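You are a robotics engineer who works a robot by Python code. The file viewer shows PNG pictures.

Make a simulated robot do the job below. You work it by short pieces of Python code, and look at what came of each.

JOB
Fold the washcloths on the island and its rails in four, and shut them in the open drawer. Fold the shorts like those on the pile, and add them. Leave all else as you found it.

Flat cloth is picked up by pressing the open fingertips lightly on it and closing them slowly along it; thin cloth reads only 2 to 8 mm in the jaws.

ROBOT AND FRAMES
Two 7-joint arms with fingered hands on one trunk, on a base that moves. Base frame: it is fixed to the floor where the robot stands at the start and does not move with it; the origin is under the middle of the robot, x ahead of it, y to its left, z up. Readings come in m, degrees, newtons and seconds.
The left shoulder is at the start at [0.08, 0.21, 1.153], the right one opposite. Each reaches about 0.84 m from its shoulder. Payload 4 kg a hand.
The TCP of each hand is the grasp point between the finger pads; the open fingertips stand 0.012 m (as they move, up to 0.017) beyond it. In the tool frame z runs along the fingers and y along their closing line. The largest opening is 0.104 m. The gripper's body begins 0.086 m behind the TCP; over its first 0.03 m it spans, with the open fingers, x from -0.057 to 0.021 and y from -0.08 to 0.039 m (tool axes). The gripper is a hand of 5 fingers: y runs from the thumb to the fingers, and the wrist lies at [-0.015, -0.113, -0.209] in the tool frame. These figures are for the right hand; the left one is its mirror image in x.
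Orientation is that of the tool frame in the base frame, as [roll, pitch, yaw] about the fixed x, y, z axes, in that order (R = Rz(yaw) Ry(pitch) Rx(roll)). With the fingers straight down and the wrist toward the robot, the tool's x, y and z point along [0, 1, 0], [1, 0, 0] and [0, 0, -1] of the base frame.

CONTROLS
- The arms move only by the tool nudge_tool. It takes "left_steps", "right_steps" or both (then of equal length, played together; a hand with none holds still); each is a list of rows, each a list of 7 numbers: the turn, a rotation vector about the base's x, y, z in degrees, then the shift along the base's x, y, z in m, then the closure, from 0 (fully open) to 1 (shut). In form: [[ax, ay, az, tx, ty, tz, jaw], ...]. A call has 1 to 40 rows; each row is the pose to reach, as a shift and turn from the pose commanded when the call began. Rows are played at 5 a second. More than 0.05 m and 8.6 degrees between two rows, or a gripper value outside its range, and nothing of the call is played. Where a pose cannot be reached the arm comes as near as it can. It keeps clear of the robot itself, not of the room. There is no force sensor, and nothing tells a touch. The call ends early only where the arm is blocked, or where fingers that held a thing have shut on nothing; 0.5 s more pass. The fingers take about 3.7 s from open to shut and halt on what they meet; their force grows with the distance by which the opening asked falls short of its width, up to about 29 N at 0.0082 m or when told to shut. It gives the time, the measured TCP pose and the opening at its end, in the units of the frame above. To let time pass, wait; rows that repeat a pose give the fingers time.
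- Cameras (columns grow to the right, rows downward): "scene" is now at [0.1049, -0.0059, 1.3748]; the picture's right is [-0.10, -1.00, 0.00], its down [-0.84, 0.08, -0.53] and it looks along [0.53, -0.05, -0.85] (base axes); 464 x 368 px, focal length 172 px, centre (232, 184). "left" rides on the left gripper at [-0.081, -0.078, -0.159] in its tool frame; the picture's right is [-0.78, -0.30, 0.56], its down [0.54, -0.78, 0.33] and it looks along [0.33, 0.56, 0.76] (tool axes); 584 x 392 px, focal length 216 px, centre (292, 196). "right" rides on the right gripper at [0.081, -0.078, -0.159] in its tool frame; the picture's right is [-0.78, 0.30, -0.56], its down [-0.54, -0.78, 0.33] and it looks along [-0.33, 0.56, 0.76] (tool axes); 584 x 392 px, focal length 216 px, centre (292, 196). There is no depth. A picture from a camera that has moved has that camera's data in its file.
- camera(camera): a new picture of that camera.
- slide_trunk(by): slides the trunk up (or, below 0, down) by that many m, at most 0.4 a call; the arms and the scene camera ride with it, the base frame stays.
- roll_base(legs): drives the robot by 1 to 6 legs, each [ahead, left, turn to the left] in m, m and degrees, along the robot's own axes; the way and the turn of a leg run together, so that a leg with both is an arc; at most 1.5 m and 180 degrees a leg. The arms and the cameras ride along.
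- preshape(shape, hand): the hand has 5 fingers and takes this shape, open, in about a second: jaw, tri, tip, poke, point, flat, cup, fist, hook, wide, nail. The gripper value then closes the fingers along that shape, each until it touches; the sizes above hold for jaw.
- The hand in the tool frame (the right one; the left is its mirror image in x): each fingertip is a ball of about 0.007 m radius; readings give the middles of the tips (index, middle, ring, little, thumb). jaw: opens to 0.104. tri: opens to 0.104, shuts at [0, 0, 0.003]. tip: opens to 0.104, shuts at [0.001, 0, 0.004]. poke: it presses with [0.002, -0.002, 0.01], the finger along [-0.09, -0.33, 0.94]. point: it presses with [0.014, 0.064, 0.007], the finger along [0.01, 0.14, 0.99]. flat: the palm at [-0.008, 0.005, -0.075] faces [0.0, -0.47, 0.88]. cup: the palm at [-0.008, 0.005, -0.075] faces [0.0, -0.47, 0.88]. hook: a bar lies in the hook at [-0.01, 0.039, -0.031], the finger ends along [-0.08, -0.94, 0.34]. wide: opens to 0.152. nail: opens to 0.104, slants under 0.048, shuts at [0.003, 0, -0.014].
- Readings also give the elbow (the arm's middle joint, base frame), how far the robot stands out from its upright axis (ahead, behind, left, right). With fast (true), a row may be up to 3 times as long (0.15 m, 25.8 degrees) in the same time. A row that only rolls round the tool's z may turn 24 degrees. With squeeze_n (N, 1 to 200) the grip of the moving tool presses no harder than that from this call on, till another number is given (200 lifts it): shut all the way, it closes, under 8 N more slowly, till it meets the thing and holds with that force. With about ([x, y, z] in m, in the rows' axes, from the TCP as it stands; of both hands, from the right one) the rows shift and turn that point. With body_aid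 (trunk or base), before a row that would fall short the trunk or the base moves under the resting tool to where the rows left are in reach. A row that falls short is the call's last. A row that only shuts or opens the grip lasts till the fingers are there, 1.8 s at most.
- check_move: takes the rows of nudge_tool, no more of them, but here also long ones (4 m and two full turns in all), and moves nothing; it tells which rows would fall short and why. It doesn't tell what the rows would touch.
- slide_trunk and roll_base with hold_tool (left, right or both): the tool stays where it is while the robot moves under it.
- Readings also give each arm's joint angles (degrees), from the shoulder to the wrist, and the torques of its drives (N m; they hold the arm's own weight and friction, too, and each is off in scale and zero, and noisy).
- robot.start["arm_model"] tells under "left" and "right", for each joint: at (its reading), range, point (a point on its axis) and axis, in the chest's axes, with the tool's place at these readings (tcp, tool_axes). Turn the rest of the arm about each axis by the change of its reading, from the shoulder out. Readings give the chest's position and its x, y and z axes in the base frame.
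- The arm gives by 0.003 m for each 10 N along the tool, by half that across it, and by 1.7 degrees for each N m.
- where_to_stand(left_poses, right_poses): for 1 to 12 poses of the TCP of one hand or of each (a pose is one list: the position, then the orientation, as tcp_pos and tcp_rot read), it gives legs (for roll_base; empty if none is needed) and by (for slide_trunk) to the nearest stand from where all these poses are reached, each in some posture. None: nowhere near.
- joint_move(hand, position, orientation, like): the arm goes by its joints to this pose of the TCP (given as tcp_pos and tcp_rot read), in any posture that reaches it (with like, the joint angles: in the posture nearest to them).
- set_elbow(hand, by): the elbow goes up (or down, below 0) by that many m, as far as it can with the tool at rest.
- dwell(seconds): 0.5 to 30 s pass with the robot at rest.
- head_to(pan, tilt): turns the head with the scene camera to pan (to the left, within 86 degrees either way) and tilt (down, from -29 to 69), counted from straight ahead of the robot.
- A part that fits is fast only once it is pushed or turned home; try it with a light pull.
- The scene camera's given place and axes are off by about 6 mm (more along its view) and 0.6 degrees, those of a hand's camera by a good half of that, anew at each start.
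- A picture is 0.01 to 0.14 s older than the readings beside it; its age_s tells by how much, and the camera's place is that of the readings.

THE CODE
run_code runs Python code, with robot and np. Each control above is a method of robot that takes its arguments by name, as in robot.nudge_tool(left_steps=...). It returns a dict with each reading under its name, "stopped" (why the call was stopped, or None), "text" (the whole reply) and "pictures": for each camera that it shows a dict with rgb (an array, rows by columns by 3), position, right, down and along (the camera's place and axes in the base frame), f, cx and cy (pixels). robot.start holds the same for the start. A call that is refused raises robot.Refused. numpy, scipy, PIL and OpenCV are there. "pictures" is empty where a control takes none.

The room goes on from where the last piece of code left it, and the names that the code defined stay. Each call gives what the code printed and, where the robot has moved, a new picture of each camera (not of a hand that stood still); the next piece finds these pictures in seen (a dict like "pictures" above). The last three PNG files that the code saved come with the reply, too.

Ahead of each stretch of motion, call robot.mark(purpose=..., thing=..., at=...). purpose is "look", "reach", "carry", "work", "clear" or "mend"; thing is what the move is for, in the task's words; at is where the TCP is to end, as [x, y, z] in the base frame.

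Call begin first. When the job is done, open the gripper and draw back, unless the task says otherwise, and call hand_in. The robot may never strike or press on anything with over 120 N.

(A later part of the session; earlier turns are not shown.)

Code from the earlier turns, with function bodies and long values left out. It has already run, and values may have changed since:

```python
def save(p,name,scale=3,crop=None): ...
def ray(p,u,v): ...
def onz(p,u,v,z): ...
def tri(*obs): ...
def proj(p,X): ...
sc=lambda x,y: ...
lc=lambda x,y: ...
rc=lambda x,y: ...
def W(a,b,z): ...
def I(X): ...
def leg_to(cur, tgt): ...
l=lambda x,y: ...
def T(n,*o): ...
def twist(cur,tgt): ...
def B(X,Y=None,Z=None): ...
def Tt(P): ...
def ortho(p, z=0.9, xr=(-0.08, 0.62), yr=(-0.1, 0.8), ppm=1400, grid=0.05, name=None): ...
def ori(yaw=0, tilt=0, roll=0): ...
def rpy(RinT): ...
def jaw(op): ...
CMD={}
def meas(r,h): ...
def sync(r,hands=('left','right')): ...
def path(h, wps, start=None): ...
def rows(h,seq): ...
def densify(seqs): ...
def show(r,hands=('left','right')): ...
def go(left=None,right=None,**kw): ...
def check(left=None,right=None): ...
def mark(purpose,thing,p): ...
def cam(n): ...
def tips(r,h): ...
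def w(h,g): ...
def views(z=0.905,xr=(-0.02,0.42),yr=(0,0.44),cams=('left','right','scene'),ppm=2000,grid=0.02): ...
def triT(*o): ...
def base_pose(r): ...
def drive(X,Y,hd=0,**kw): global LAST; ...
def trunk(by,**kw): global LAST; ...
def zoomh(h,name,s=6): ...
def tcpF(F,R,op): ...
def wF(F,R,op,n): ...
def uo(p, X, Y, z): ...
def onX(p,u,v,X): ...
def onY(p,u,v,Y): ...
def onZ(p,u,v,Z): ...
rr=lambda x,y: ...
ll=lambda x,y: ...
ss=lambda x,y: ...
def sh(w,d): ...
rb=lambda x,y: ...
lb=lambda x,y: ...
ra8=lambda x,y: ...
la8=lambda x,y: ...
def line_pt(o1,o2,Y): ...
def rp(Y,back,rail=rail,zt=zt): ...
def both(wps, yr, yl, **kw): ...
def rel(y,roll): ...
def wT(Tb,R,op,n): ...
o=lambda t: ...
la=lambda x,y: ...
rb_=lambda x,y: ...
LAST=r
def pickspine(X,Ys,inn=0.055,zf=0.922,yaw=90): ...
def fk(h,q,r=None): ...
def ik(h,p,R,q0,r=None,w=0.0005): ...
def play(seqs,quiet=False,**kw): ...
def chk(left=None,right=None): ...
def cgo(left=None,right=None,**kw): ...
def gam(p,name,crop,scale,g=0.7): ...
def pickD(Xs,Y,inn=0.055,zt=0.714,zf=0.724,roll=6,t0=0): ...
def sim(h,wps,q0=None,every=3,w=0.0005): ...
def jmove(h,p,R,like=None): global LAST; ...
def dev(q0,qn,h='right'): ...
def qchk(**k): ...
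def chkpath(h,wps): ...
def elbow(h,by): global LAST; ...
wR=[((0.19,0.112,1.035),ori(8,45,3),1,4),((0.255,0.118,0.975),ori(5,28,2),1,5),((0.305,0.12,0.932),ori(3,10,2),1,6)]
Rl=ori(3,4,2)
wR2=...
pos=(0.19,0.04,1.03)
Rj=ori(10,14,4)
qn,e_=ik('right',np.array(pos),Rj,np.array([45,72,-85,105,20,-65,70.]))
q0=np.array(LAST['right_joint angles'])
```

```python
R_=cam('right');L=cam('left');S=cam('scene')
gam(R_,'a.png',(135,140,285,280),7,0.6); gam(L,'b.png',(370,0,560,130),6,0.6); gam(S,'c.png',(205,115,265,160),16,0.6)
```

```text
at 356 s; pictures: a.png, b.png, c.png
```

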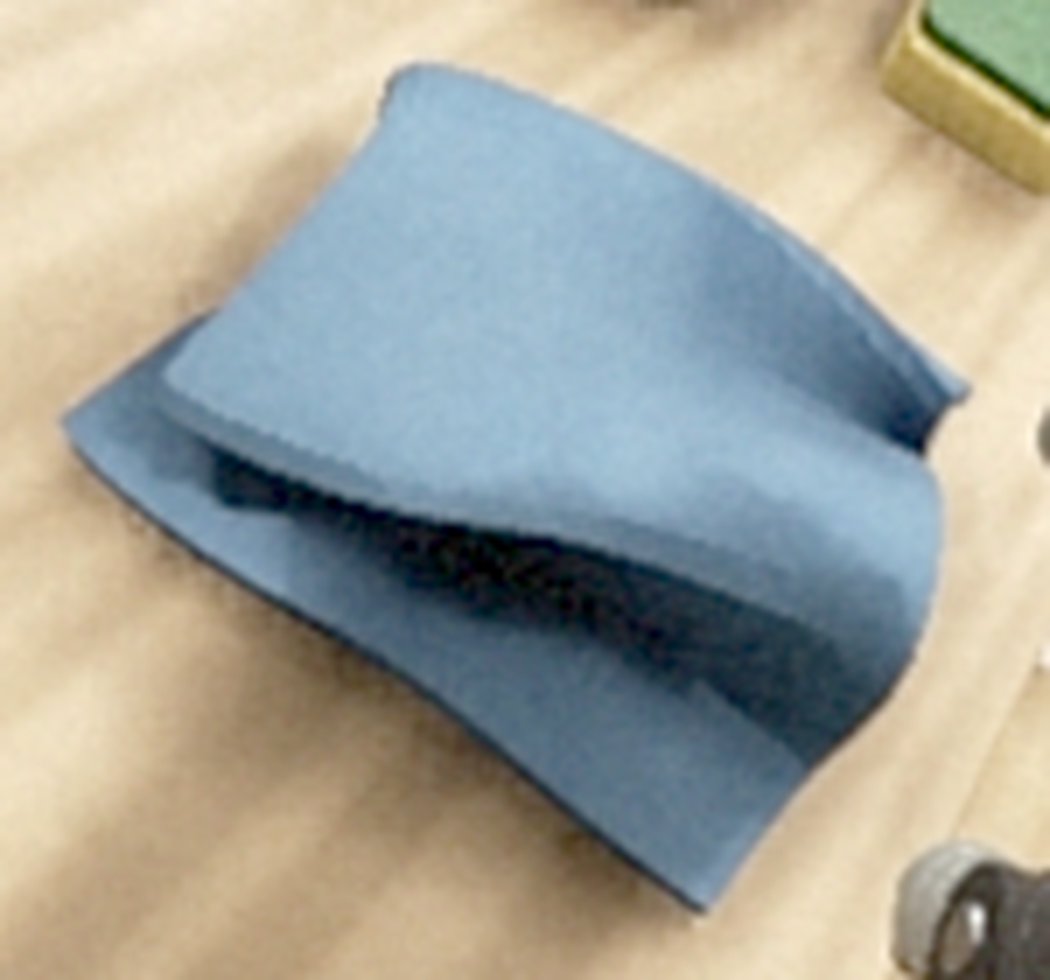

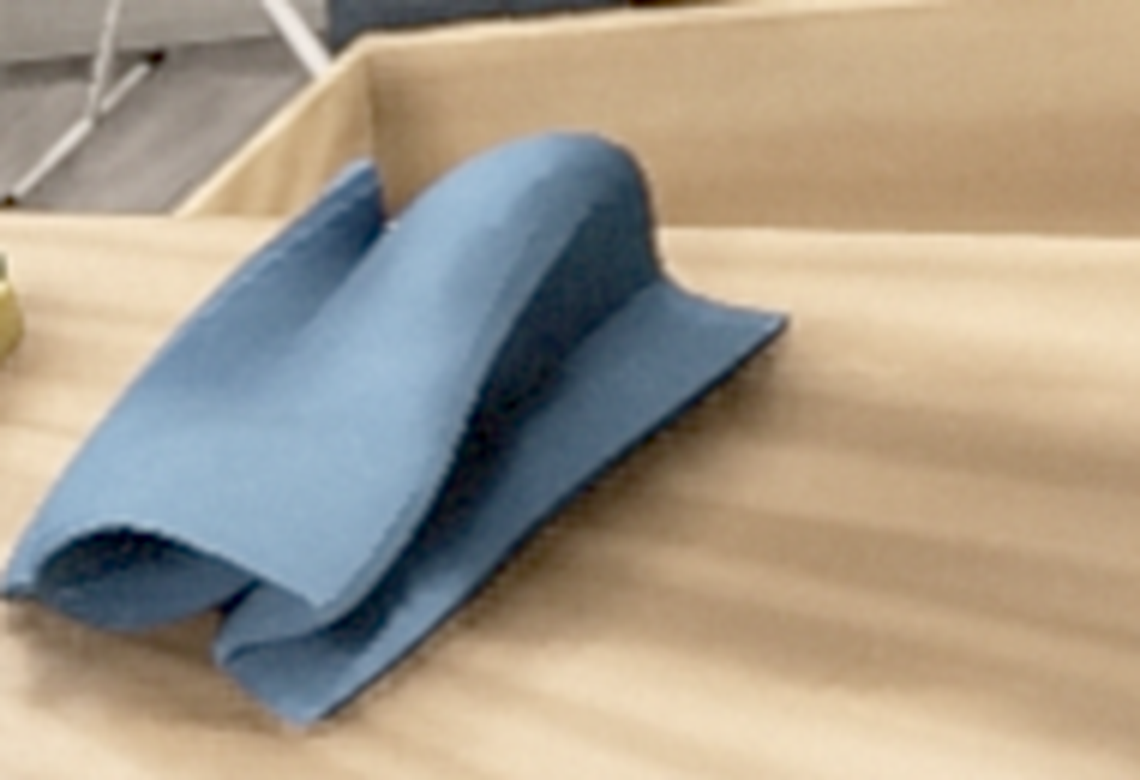

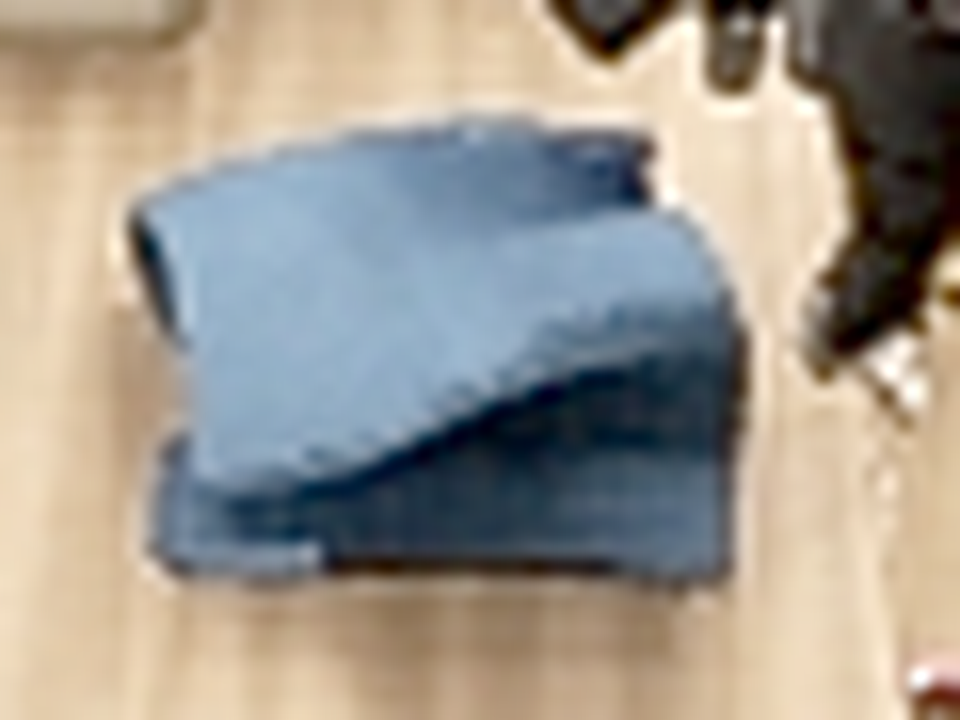

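```python
print(onZ(R_,135+700/7,140+905/7,0.906),onZ(L,370+785/6,320/6,0.906),triT((R_,135+700/7,140+905/7),(L,370+785/6,320/6)))
RLp=ori(-4,8,0)
wl=wT((0.186,0.060,0.9058),RLp,0.042,4)
mark('mend','blue washcloth',wl[0])
wL=[((0.16,0.22,1.02),ori(-8,9,-2),jaw(0.044),7),(wl[0]+[-0.012,0.01,0.05],RLp,jaw(0.042),7),(wl[0]+[-0.003,0,0.015],RLp,jaw(0.042),3),wl]
wR=[((0.17,-0.15,1.02),ori(22,14,4),jaw(0.05),8)]
r=cgo(left=wL,right=wR,squeeze_n=12)
print(tips(r,'left').round(4))
gam(cam('left'),'a.png',(220,130,420,300),5,0.6); gam(cam('right'),'b.png',(0,30,260,250),4,0.6)
```

```text
[0.199  0.0457 0.906 ] [0.2047 0.041  0.906 ] (array([0.199, 0.047, 0.91 ]), [0.0019, 0.0019])
left T [0.2125 0.0563 0.9163] err mm [-0.7 -1.8  3.6] rot err [ 0.2 -0.4 -0.3] open 0.0437 q [  6.  74. -85.  81.  30. -78.  75.] elbow [0.01 0.38 1.09]
right T [ 0.1709 -0.1494  1.0192] err mm [ 0.9  0.6 -0.8] rot err [ 0.3  0.1 -0.1] open 0.0495 q [ 73.  75. -74. 103.  80. -57.   4.] elbow [-0.22 -0.37  1.1 ]
[[0.24   0.0485 0.9172]
 [0.2415 0.0657 0.9169]
 [0.2412 0.0823 0.9211]
 [0.2446 0.0959 0.9332]
 [0.1841 0.0582 0.9097]]
at 362 s; pictures: scene, right, left, a.png, b.png
```

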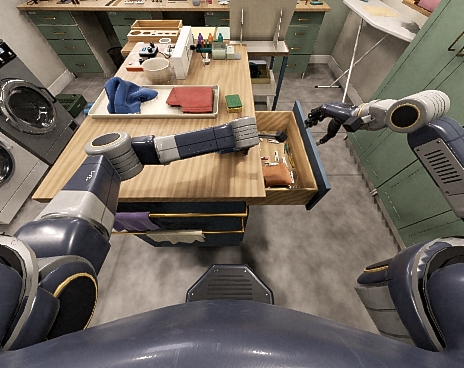

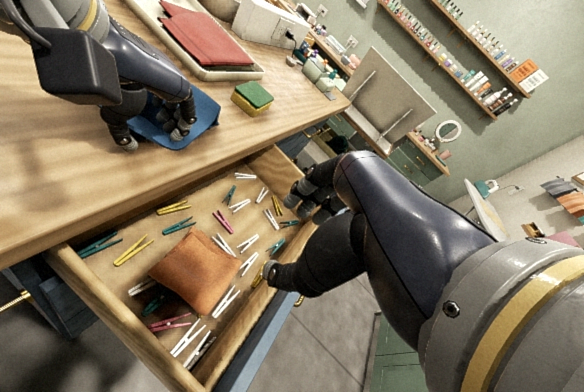

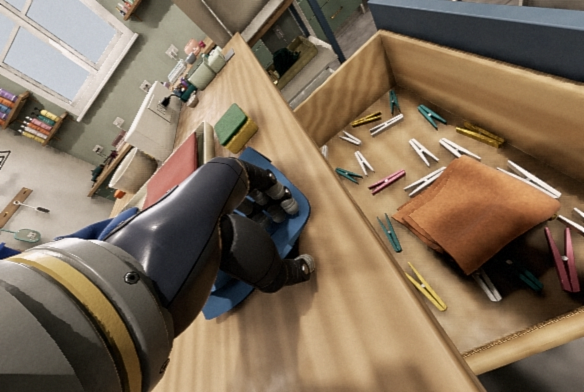

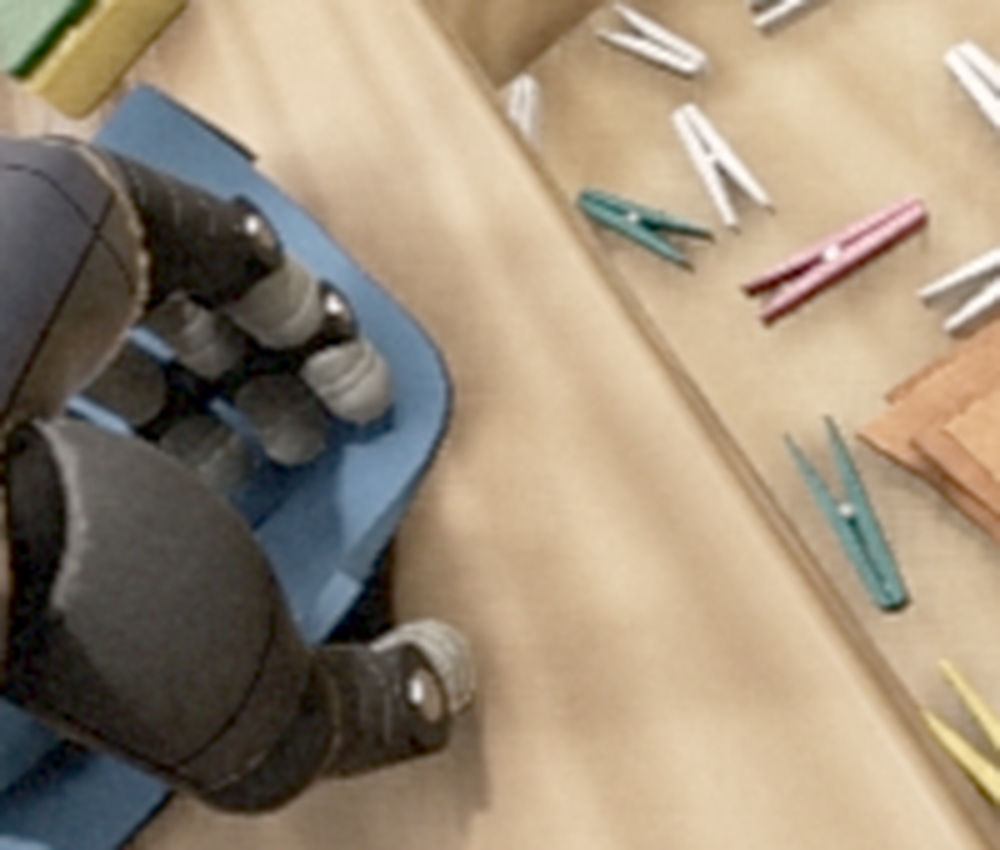

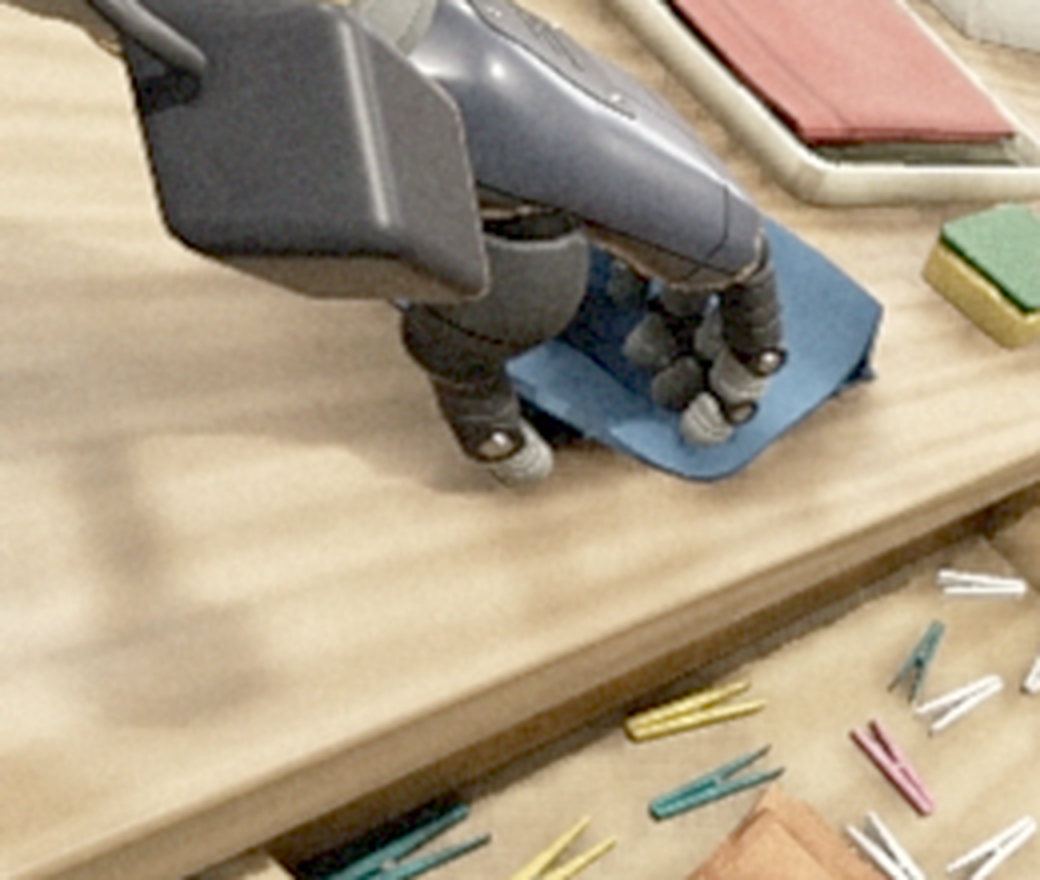

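```python
c0=CMD['left'][0].copy()
wL=[(c0+[0.004,0,0.012],RLp,None,2),(c0+[0.02,0.004,0.022],RLp,None,3),(c0+[0.012,0.025,0.06],RLp,None,3),((0.195,0.112,0.975),ori(-2,10,0),jaw(0.036),4)]
r=cgo(left=wL,squeeze_n=12)
gam(cam('left'),'a.png',(170,100,420,330),4,0.6); gam(cam('right'),'b.png',(40,40,240,190),5,0.6); ortho(cam('right'),0.906,(0.14,0.38),(0.0,0.24),3500,0.02,'c.png')
```

```text
left T [0.1947 0.1117 0.9759] err mm [-0.3 -0.3  0.9] rot err [ 0.2  0.2 -0.2] open 0.035 q [ 16.  79. -82.  95.  34. -86.  74.] elbow [0.   0.43 1.11]
at 365 s; pictures: scene, left, a.png, b.png, c.png
```

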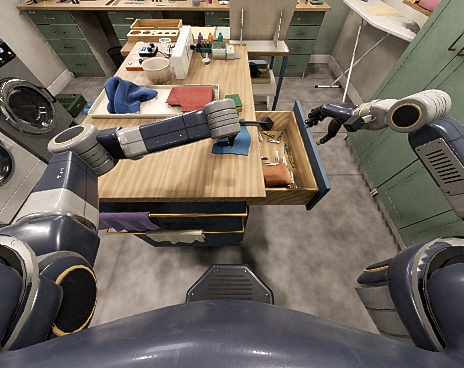

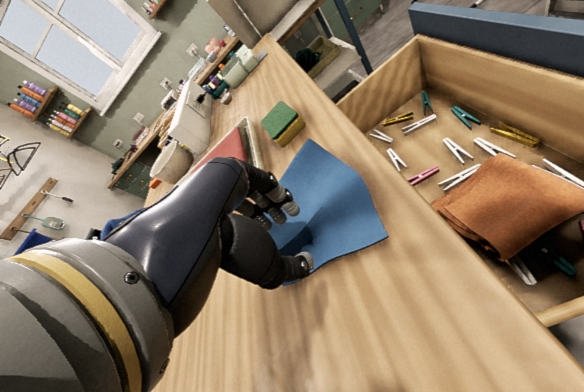

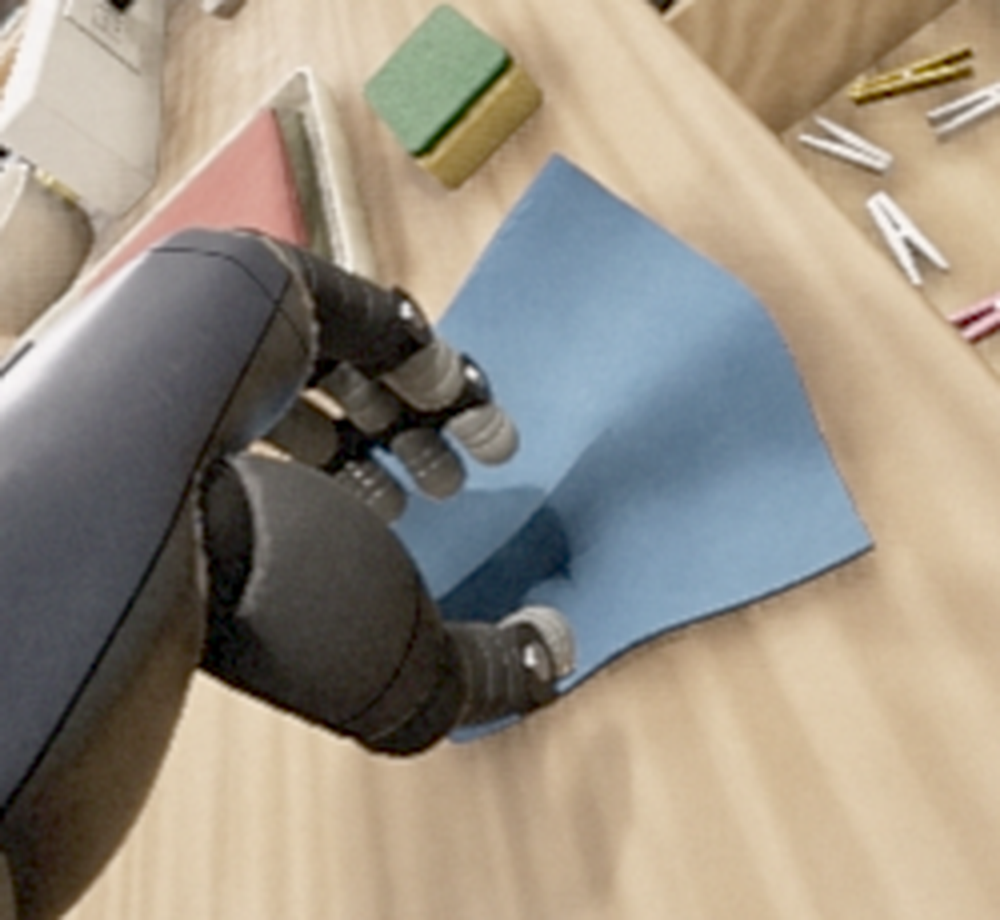

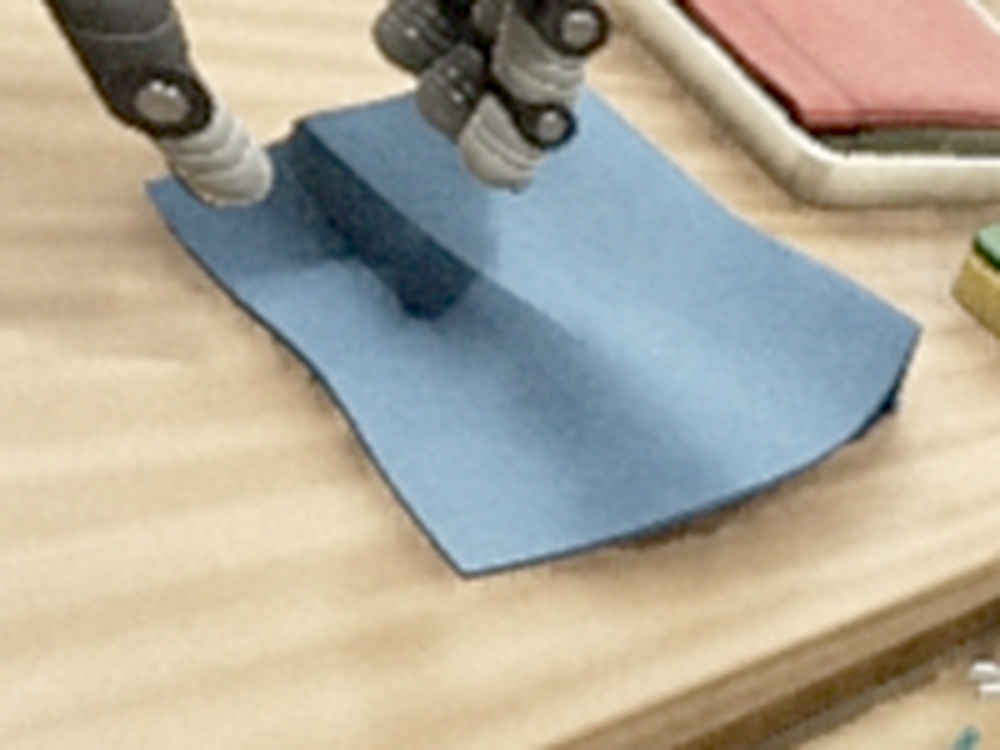

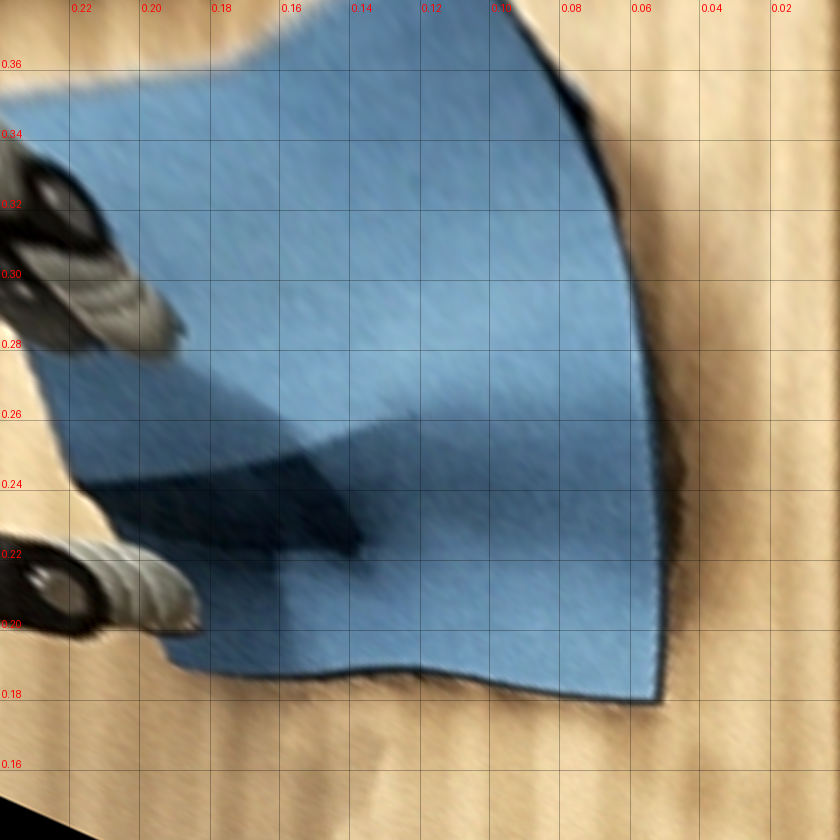

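```python
def edgepinch(Tb,yaw,roll,op=0.046,t1=4,t2=6.5,fw=0.009,lift=0.045):
    R1=ori(yaw,t1,roll);R2=ori(yaw,t2,roll);w0=wT(Tb,R1,op,3);p_=w0[0].copy();hd=np.array([np.cos(np.radians(yaw)),np.sin(np.radians(yaw)),0])
    app=[(p_+[0,0,0.016],R1,jaw(op),4),w0]
    p2=p_-[0,0,0.0001]
    cl=[(p2+0.002*hd,R2,jaw(op-0.008),2),(p2+fw*hd,R2,jaw(0.007),9),(p2+fw*hd+[0,0,0.0005],R2,1,2),(None,None,1,2)]
    if lift: cl.append((p2+fw*hd+[0,0,lift],R2,1,5))
    return app,cl
app,cl=edgepinch((0.168,0.068,0.906),0,0,t1=4.5,t2=7)
mark('mend','blue washcloth',cl[-1][0])
app[0]=(app[0][0],app[0][1],app[0][2],5)
r=cgo(left=app+cl,squeeze_n=12)
gam(cam('left'),'a.png',(170,100,420,330),4,0.6); gam(cam('right'),'b.png',(20,20,260,200),4.5,0.6)
```

```text
left T [0.2063 0.0682 0.9568] err mm [-0.3  0.2  0.6] rot err [ 0.2 -0.  -0. ] open 0.0088 q [  6.  78. -82.  84.  35. -86.  76.] elbow [0.02 0.38 1.11]
at 371 s; pictures: scene, left, a.png, b.png
```

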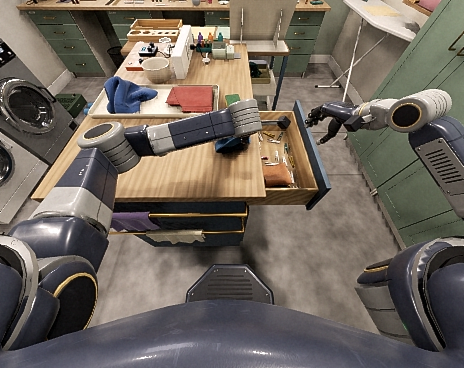

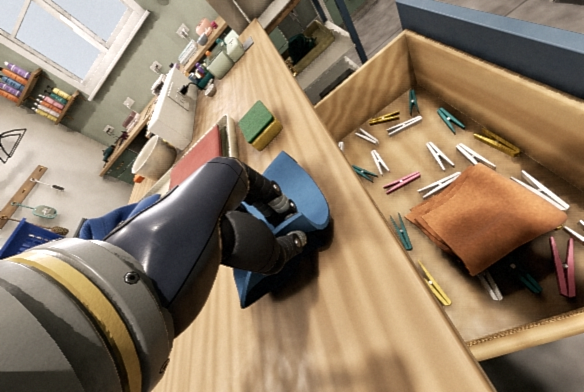

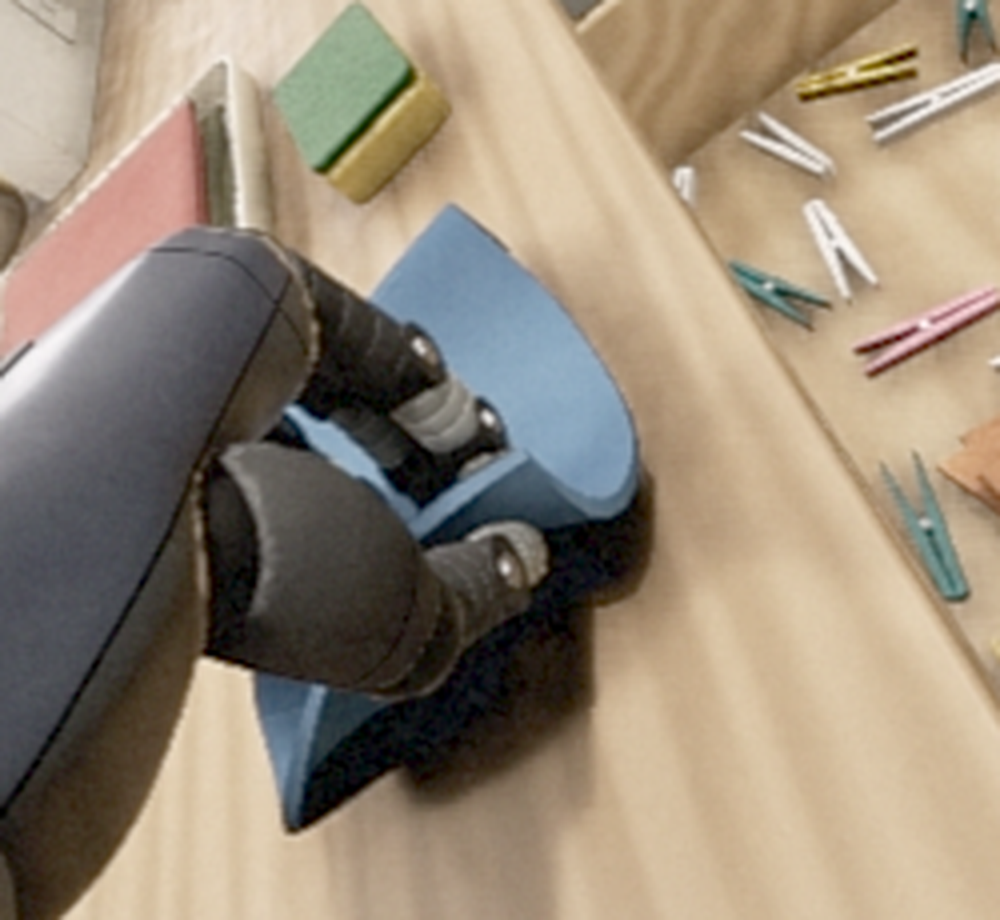

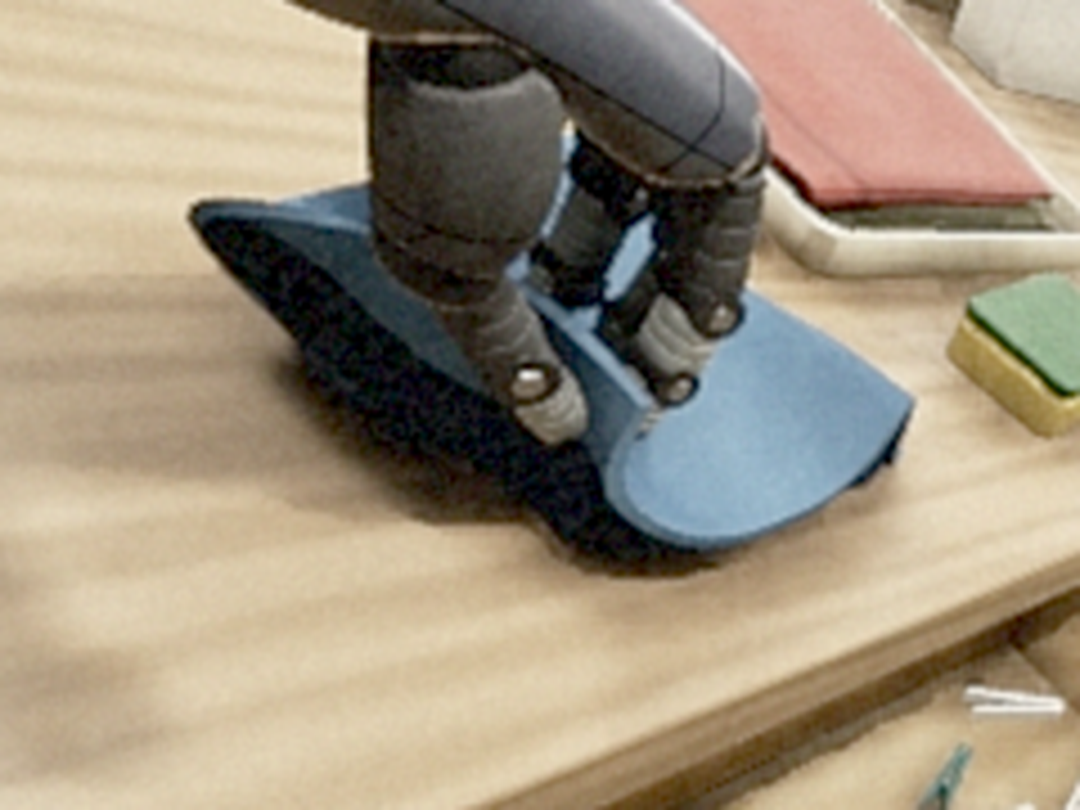

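```python
mark('mend','blue washcloth',(0.19,0.29,1.17))
wL=[((0.20,0.12,1.03),ori(0,14,-2),1,5),((0.195,0.21,1.12),ori(0,24,-4),1,7),((0.19,0.28,1.18),ori(0,32,-6),1,6)]
wR=[((0.15,-0.06,1.04),ori(12,20,4),jaw(0.046),14)]
r=cgo(left=wL,right=wR,squeeze_n=12)
gam(cam('left'),'a.png',(0,0,584,392),2,0.7); gam(cam('right'),'b.png',(0,0,584,392),2,0.7); gam(cam('scene'),'c.png',(120,40,300,200),5,0.7)
```

```text
left T [0.1889 0.2798 1.1801] err mm [-1.1 -0.2  0.1] rot err [-0.   0.2  0.3] open 0.0063 q [ 50.  87. -58. 116.  43. -81.  58.] elbow [-0.09  0.57  1.15]
right T [ 0.1506 -0.0598  1.04  ] err mm [0.6 0.2 0. ] rot err [0.1 0.1 0. ] open 0.046 q [ 65.  76. -76. 121.  50. -62.  44.] elbow [-0.18 -0.36  1.1 ]
at 378 s; pictures: scene, right, left, a.png, b.png, c.png
```

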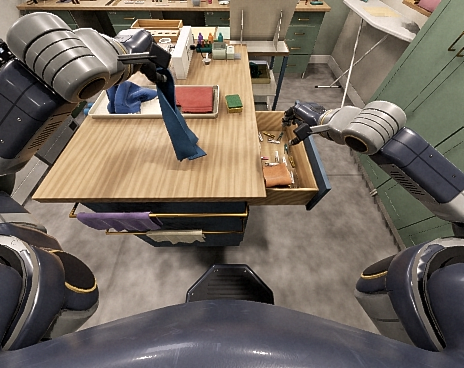

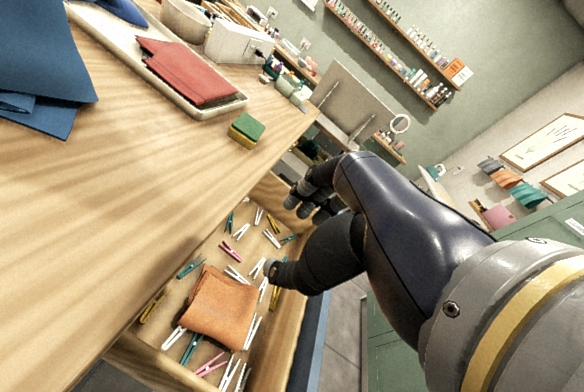

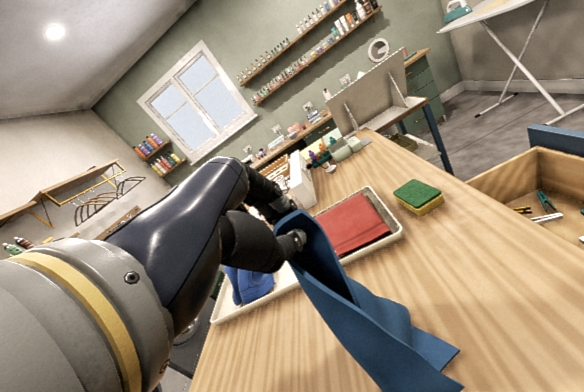

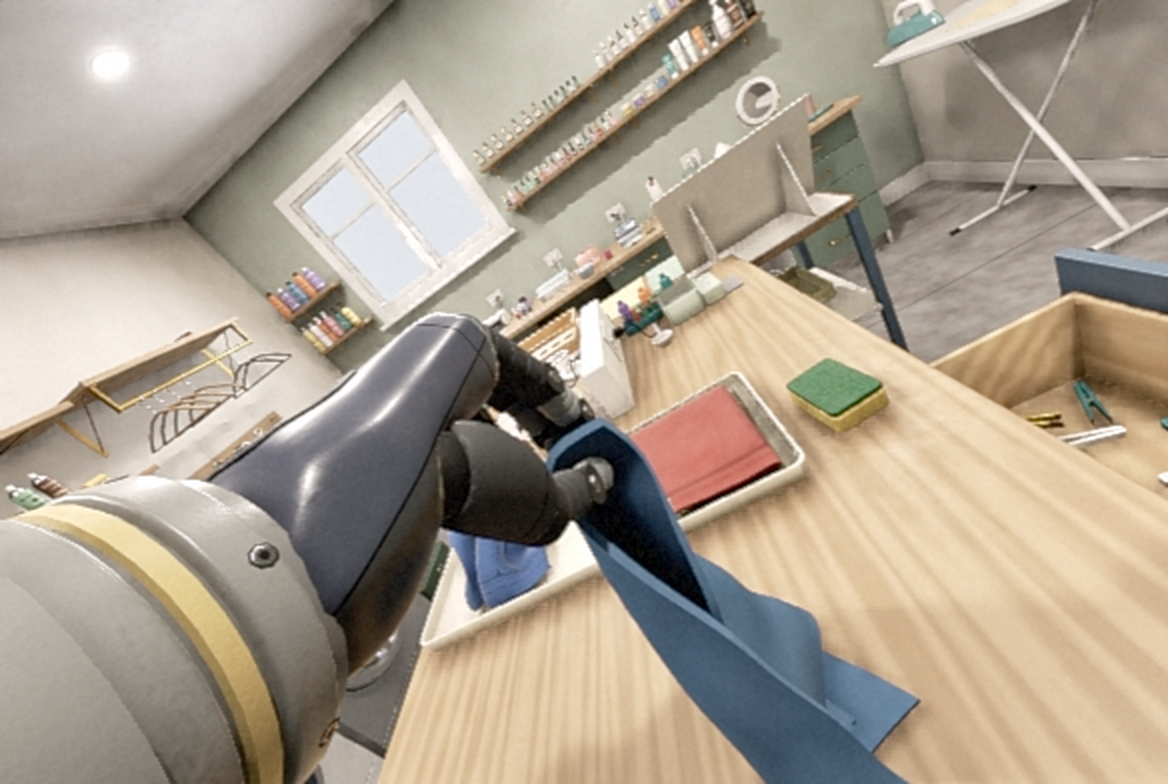

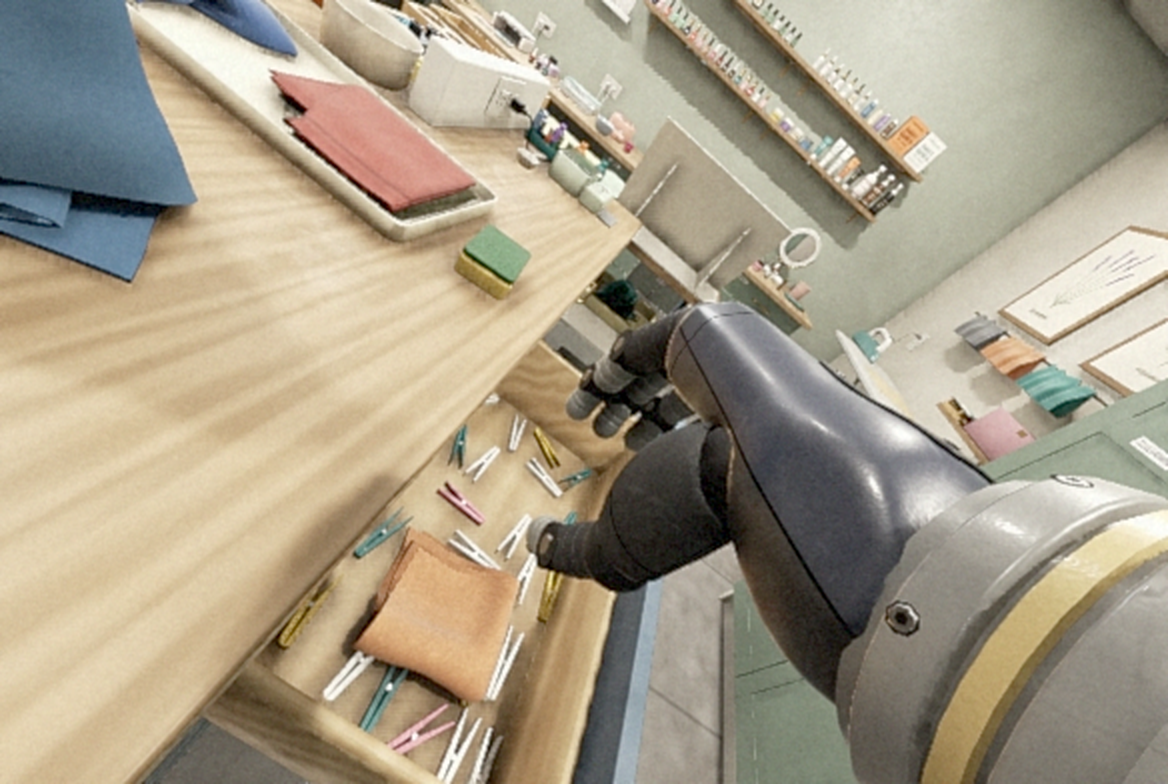

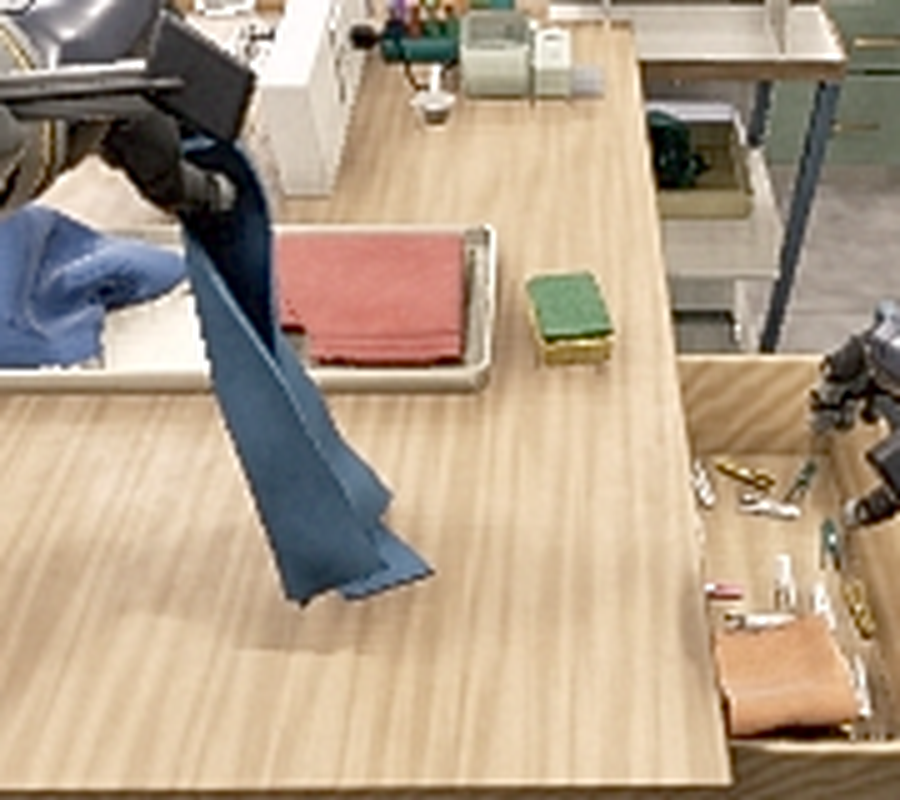

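```python
R_=cam('right');L=cam('left');S=cam('scene')
print('b',triT((S,206.5,154.5),(R_,66,140),(L,459,351)))
print('P',triT((S,198,139),(R_,98,101),(L,410,310)))
print('c?',triT((S,197,153),(R_,34,112)))
print('inner',triT((L,428,362),(R_,34,112)))
print('Q',onZ(S,180.5,160.5,0.905))
gam(R_,'a.png',(0,40,130,160),8,0.6); gam(L,'b.png',(330,270,480,392),7,0.6); gam(S,'c.png',(160,110,220,170),16,0.6)
```

```text
b (array([0.188, 0.21 , 0.906]), [0.0027, 0.0022, 0.0045])
P (array([0.246, 0.24 , 0.93 ]), [0.0055, 0.0017, 0.0044])
c? (array([0.181, 0.245, 0.921]), [0.0003, 0.0003])
inner (array([0.184, 0.247, 0.918]), [0.0014, 0.0014])
Q [0.1592 0.306  0.905 ]
at 378 s; pictures: a.png, b.png, c.png
```

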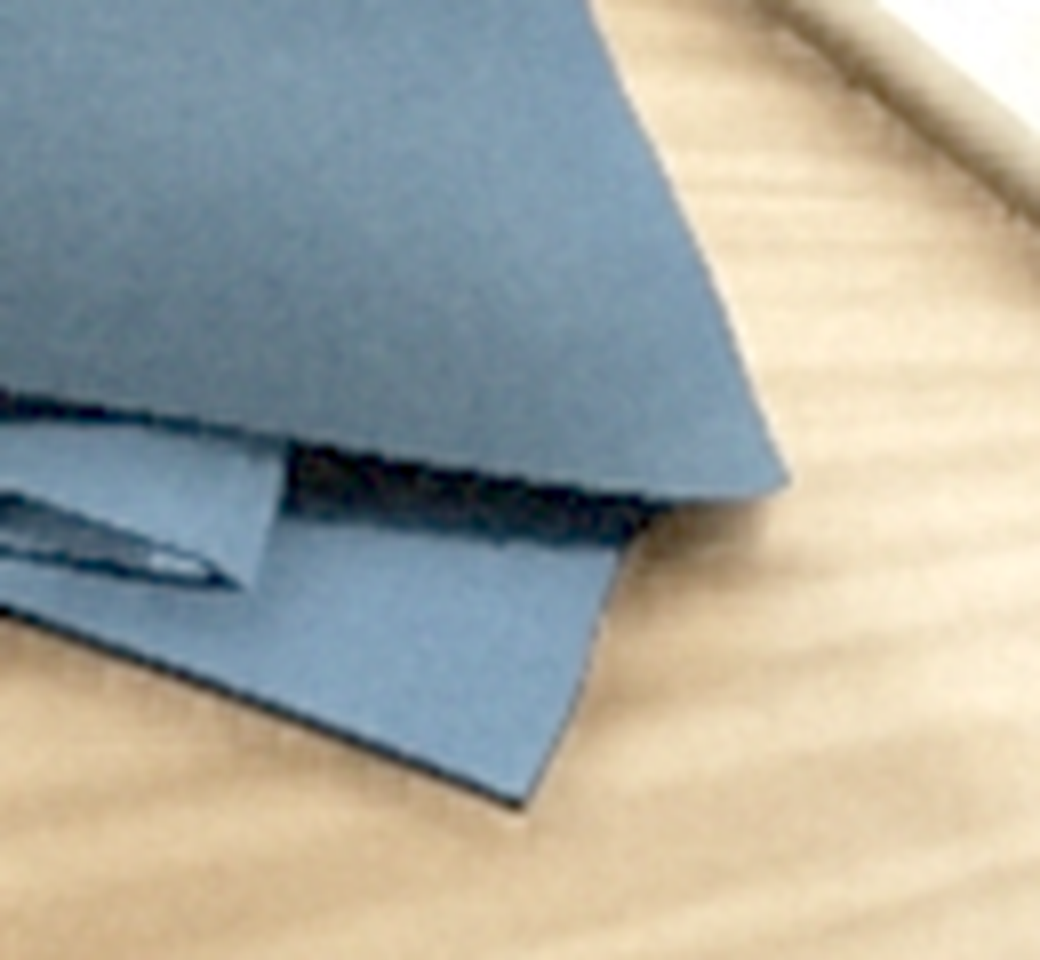

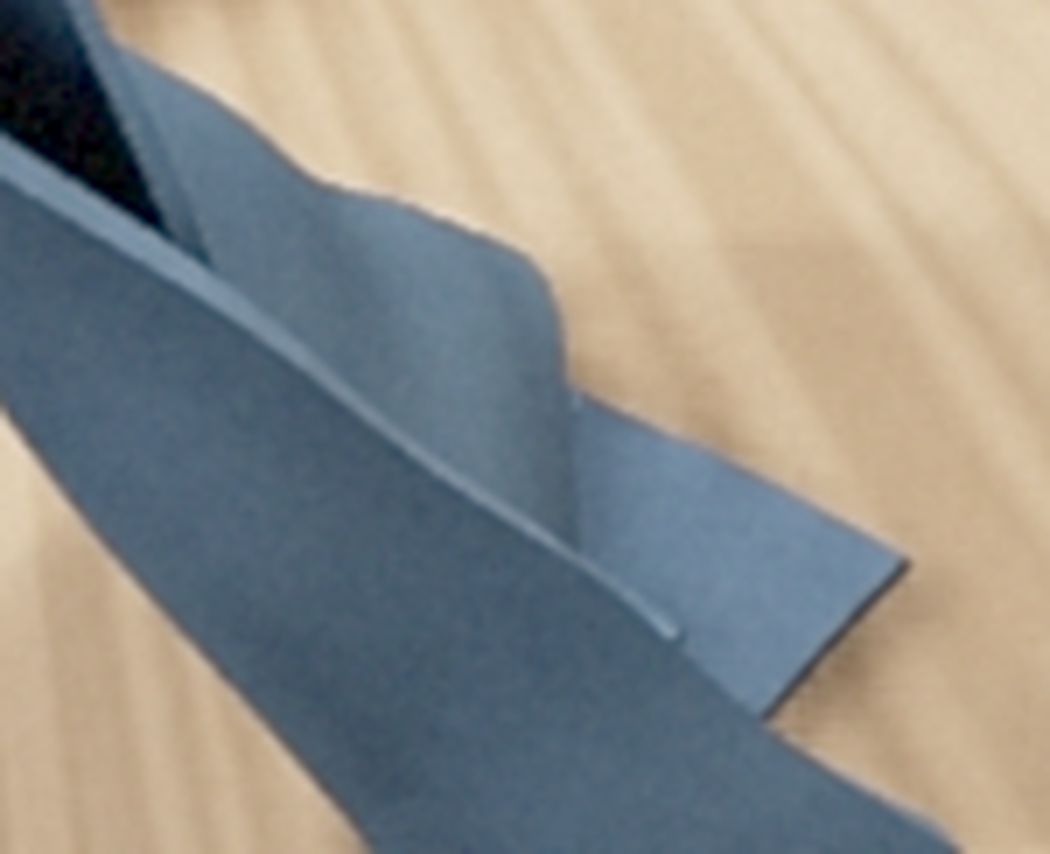

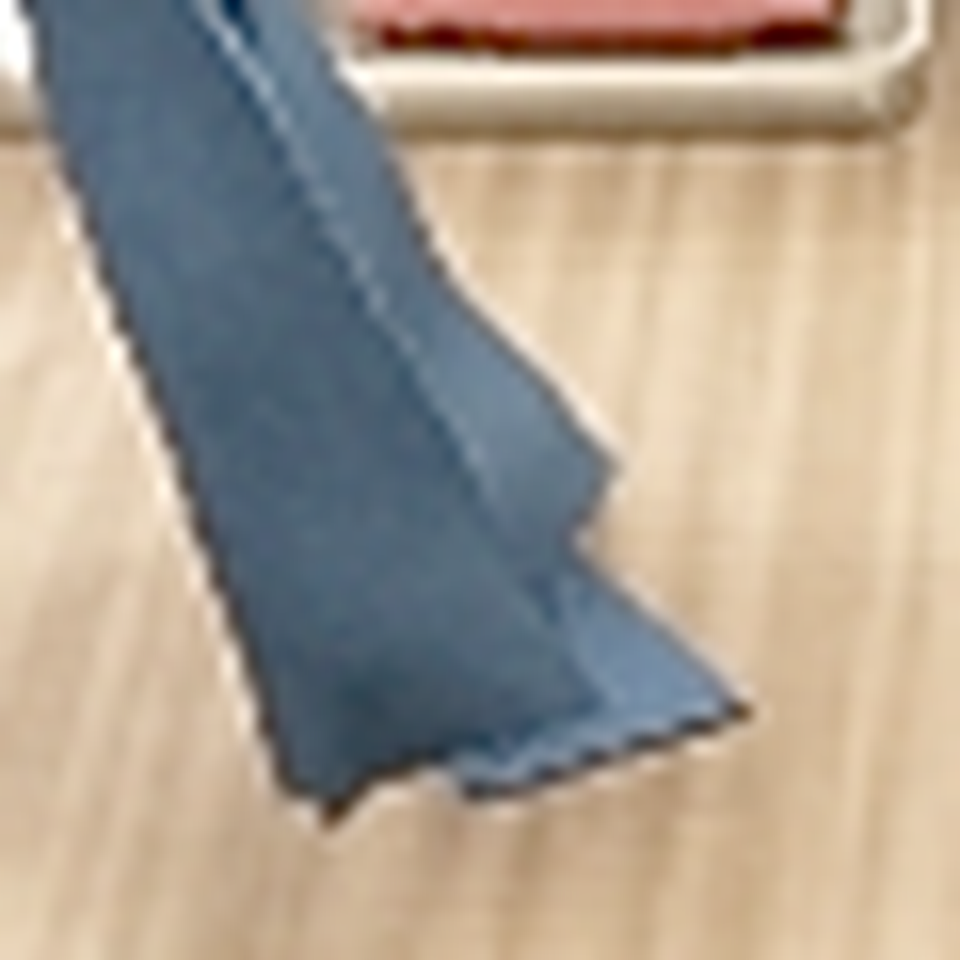

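```python
print('c',triT((S,197.5,154),(R_,98.7,101),(L,427,361)))
print('P',triT((S,198.5,139),(L,406,307)))
print('P in right',proj(R_,B(*triT((S,198.5,139),(L,406,307))[0])))
print('small',onZ(R_,30.6,113.7,0.912), triT((S,180.5,161),(R_,30.6,113.7)))
print(Tt(R_['position']),Tt(L['position']))
```

```text
c (array([0.204, 0.24 , 0.921]), [0.022, 0.0406, 0.0192])
P (array([0.257, 0.243, 0.919]), [0.0037, 0.0037])
P in right [101.9368 105.2027]
small [0.182  0.2519 0.912 ] (array([0.233, 0.339, 0.824]), [0.0074, 0.0074])
[ 0.0084 -0.0186  1.1666] [0.0357 0.2149 1.2791]
at 378 s; pictures: none, as the robot has not moved
```

```python
print('c SL',triT((S,197.5,154),(L,427,361)))
print('c',triT((S,197.5,154),(R_,36,95.6),(L,427,361)))
c_=triT((S,197.5,154),(L,427,361))[0]; print(proj(R_,B(*c_)))
for z in (0.92,0.935,0.95,0.965): print(z,onZ(L,427,361,z).round(3),onZ(S,197.5,154,z).round(3),proj(R_,B(*onZ(L,427,361,z))).round(1))
gam(R_,'a.png',(0,0,130,130),8,0.5)
```

```text
c SL (array([0.194, 0.248, 0.9  ]), [0.0007, 0.0007])
c (array([0.178, 0.244, 0.934]), [0.011, 0.0094, 0.0021])
[ 46.5614 122.0699]
0.92 [0.186 0.247 0.92 ] [0.177 0.243 0.92 ] [ 37.6 110.3]
0.935 [0.179 0.246 0.935] [0.163 0.239 0.935] [ 30.7 100.7]
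0.95 [0.173 0.245 0.95 ] [0.15  0.235 0.95 ] [22.9 90.1]
0.965 [0.167 0.243 0.965] [0.137 0.231 0.965] [14.2 78.1]
at 378 s; pictures: a.png
```

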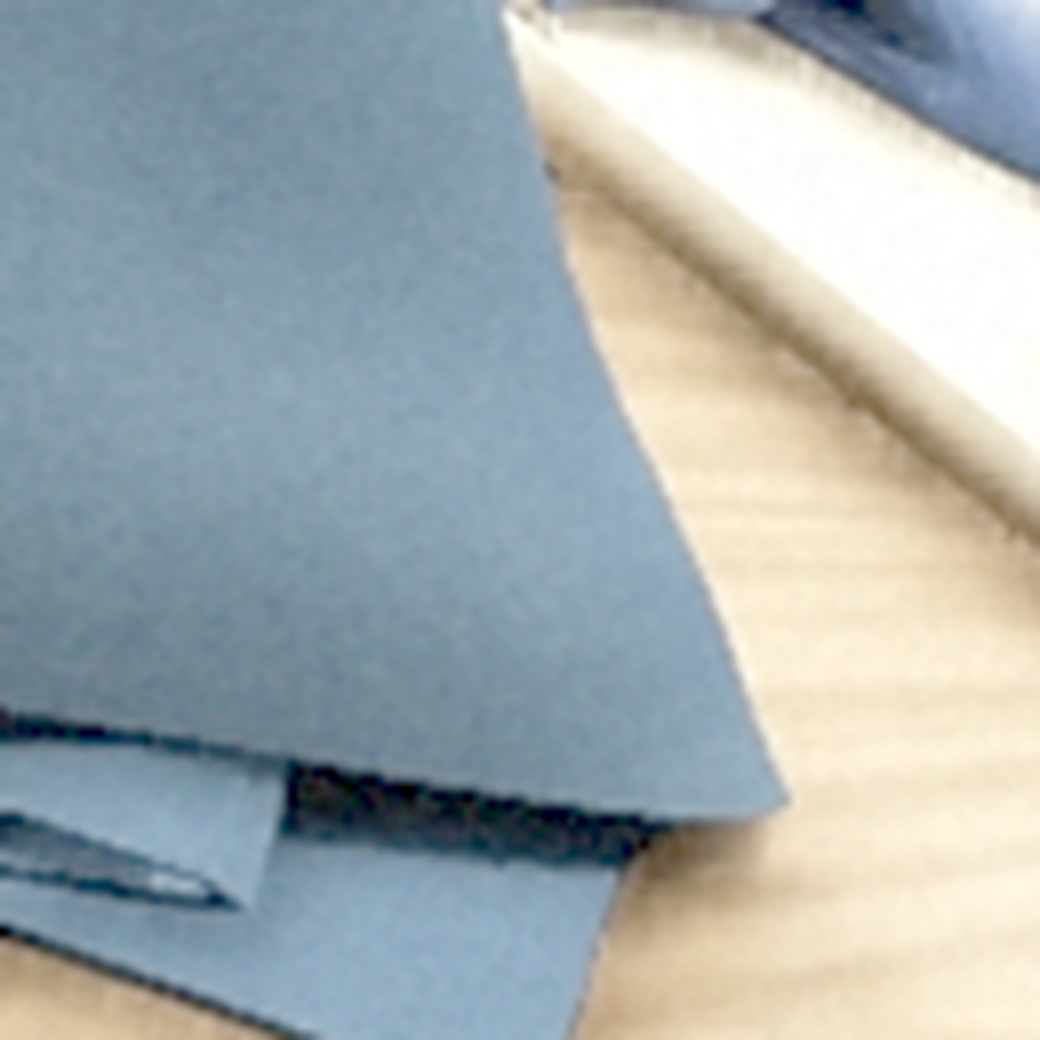

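```python
mark('mend','blue washcloth',(0.19,0.26,1.33))
wL=[((0.19,0.26,1.33),ori(0,46,-6),1,9)]
wR=[((0.14,0.03,1.04),ori(38,38,2),jaw(0.05),9)]
r=cgo(left=wL,right=wR,squeeze_n=12)
R_=cam('right');L=cam('left');S=cam('scene')
gam(L,'a.png',(200,150,584,392),3,0.6); gam(R_,'b.png',(0,0,380,300),3,0.6); gam(S,'c.png',(120,0,300,180),5.5,0.6)
```

```text
left T [0.1892 0.26   1.3298] err mm [-0.8  0.  -0.2] rot err [-0.  -0.1 -0.1] open 0.006 q [ 44. 102. -46. 108.  45. -82.  56.] elbow [-0.07  0.55  1.23]
right T [0.14   0.0306 1.0401] err mm [0.  0.6 0.1] rot err [-0.1 -0.1  0.2] open 0.049 q [ 68.  67. -87. 120.  53. -30.  20.] elbow [-0.19 -0.35  1.06]
at 382 s; pictures: scene, right, left, a.png, b.png, c.png
```

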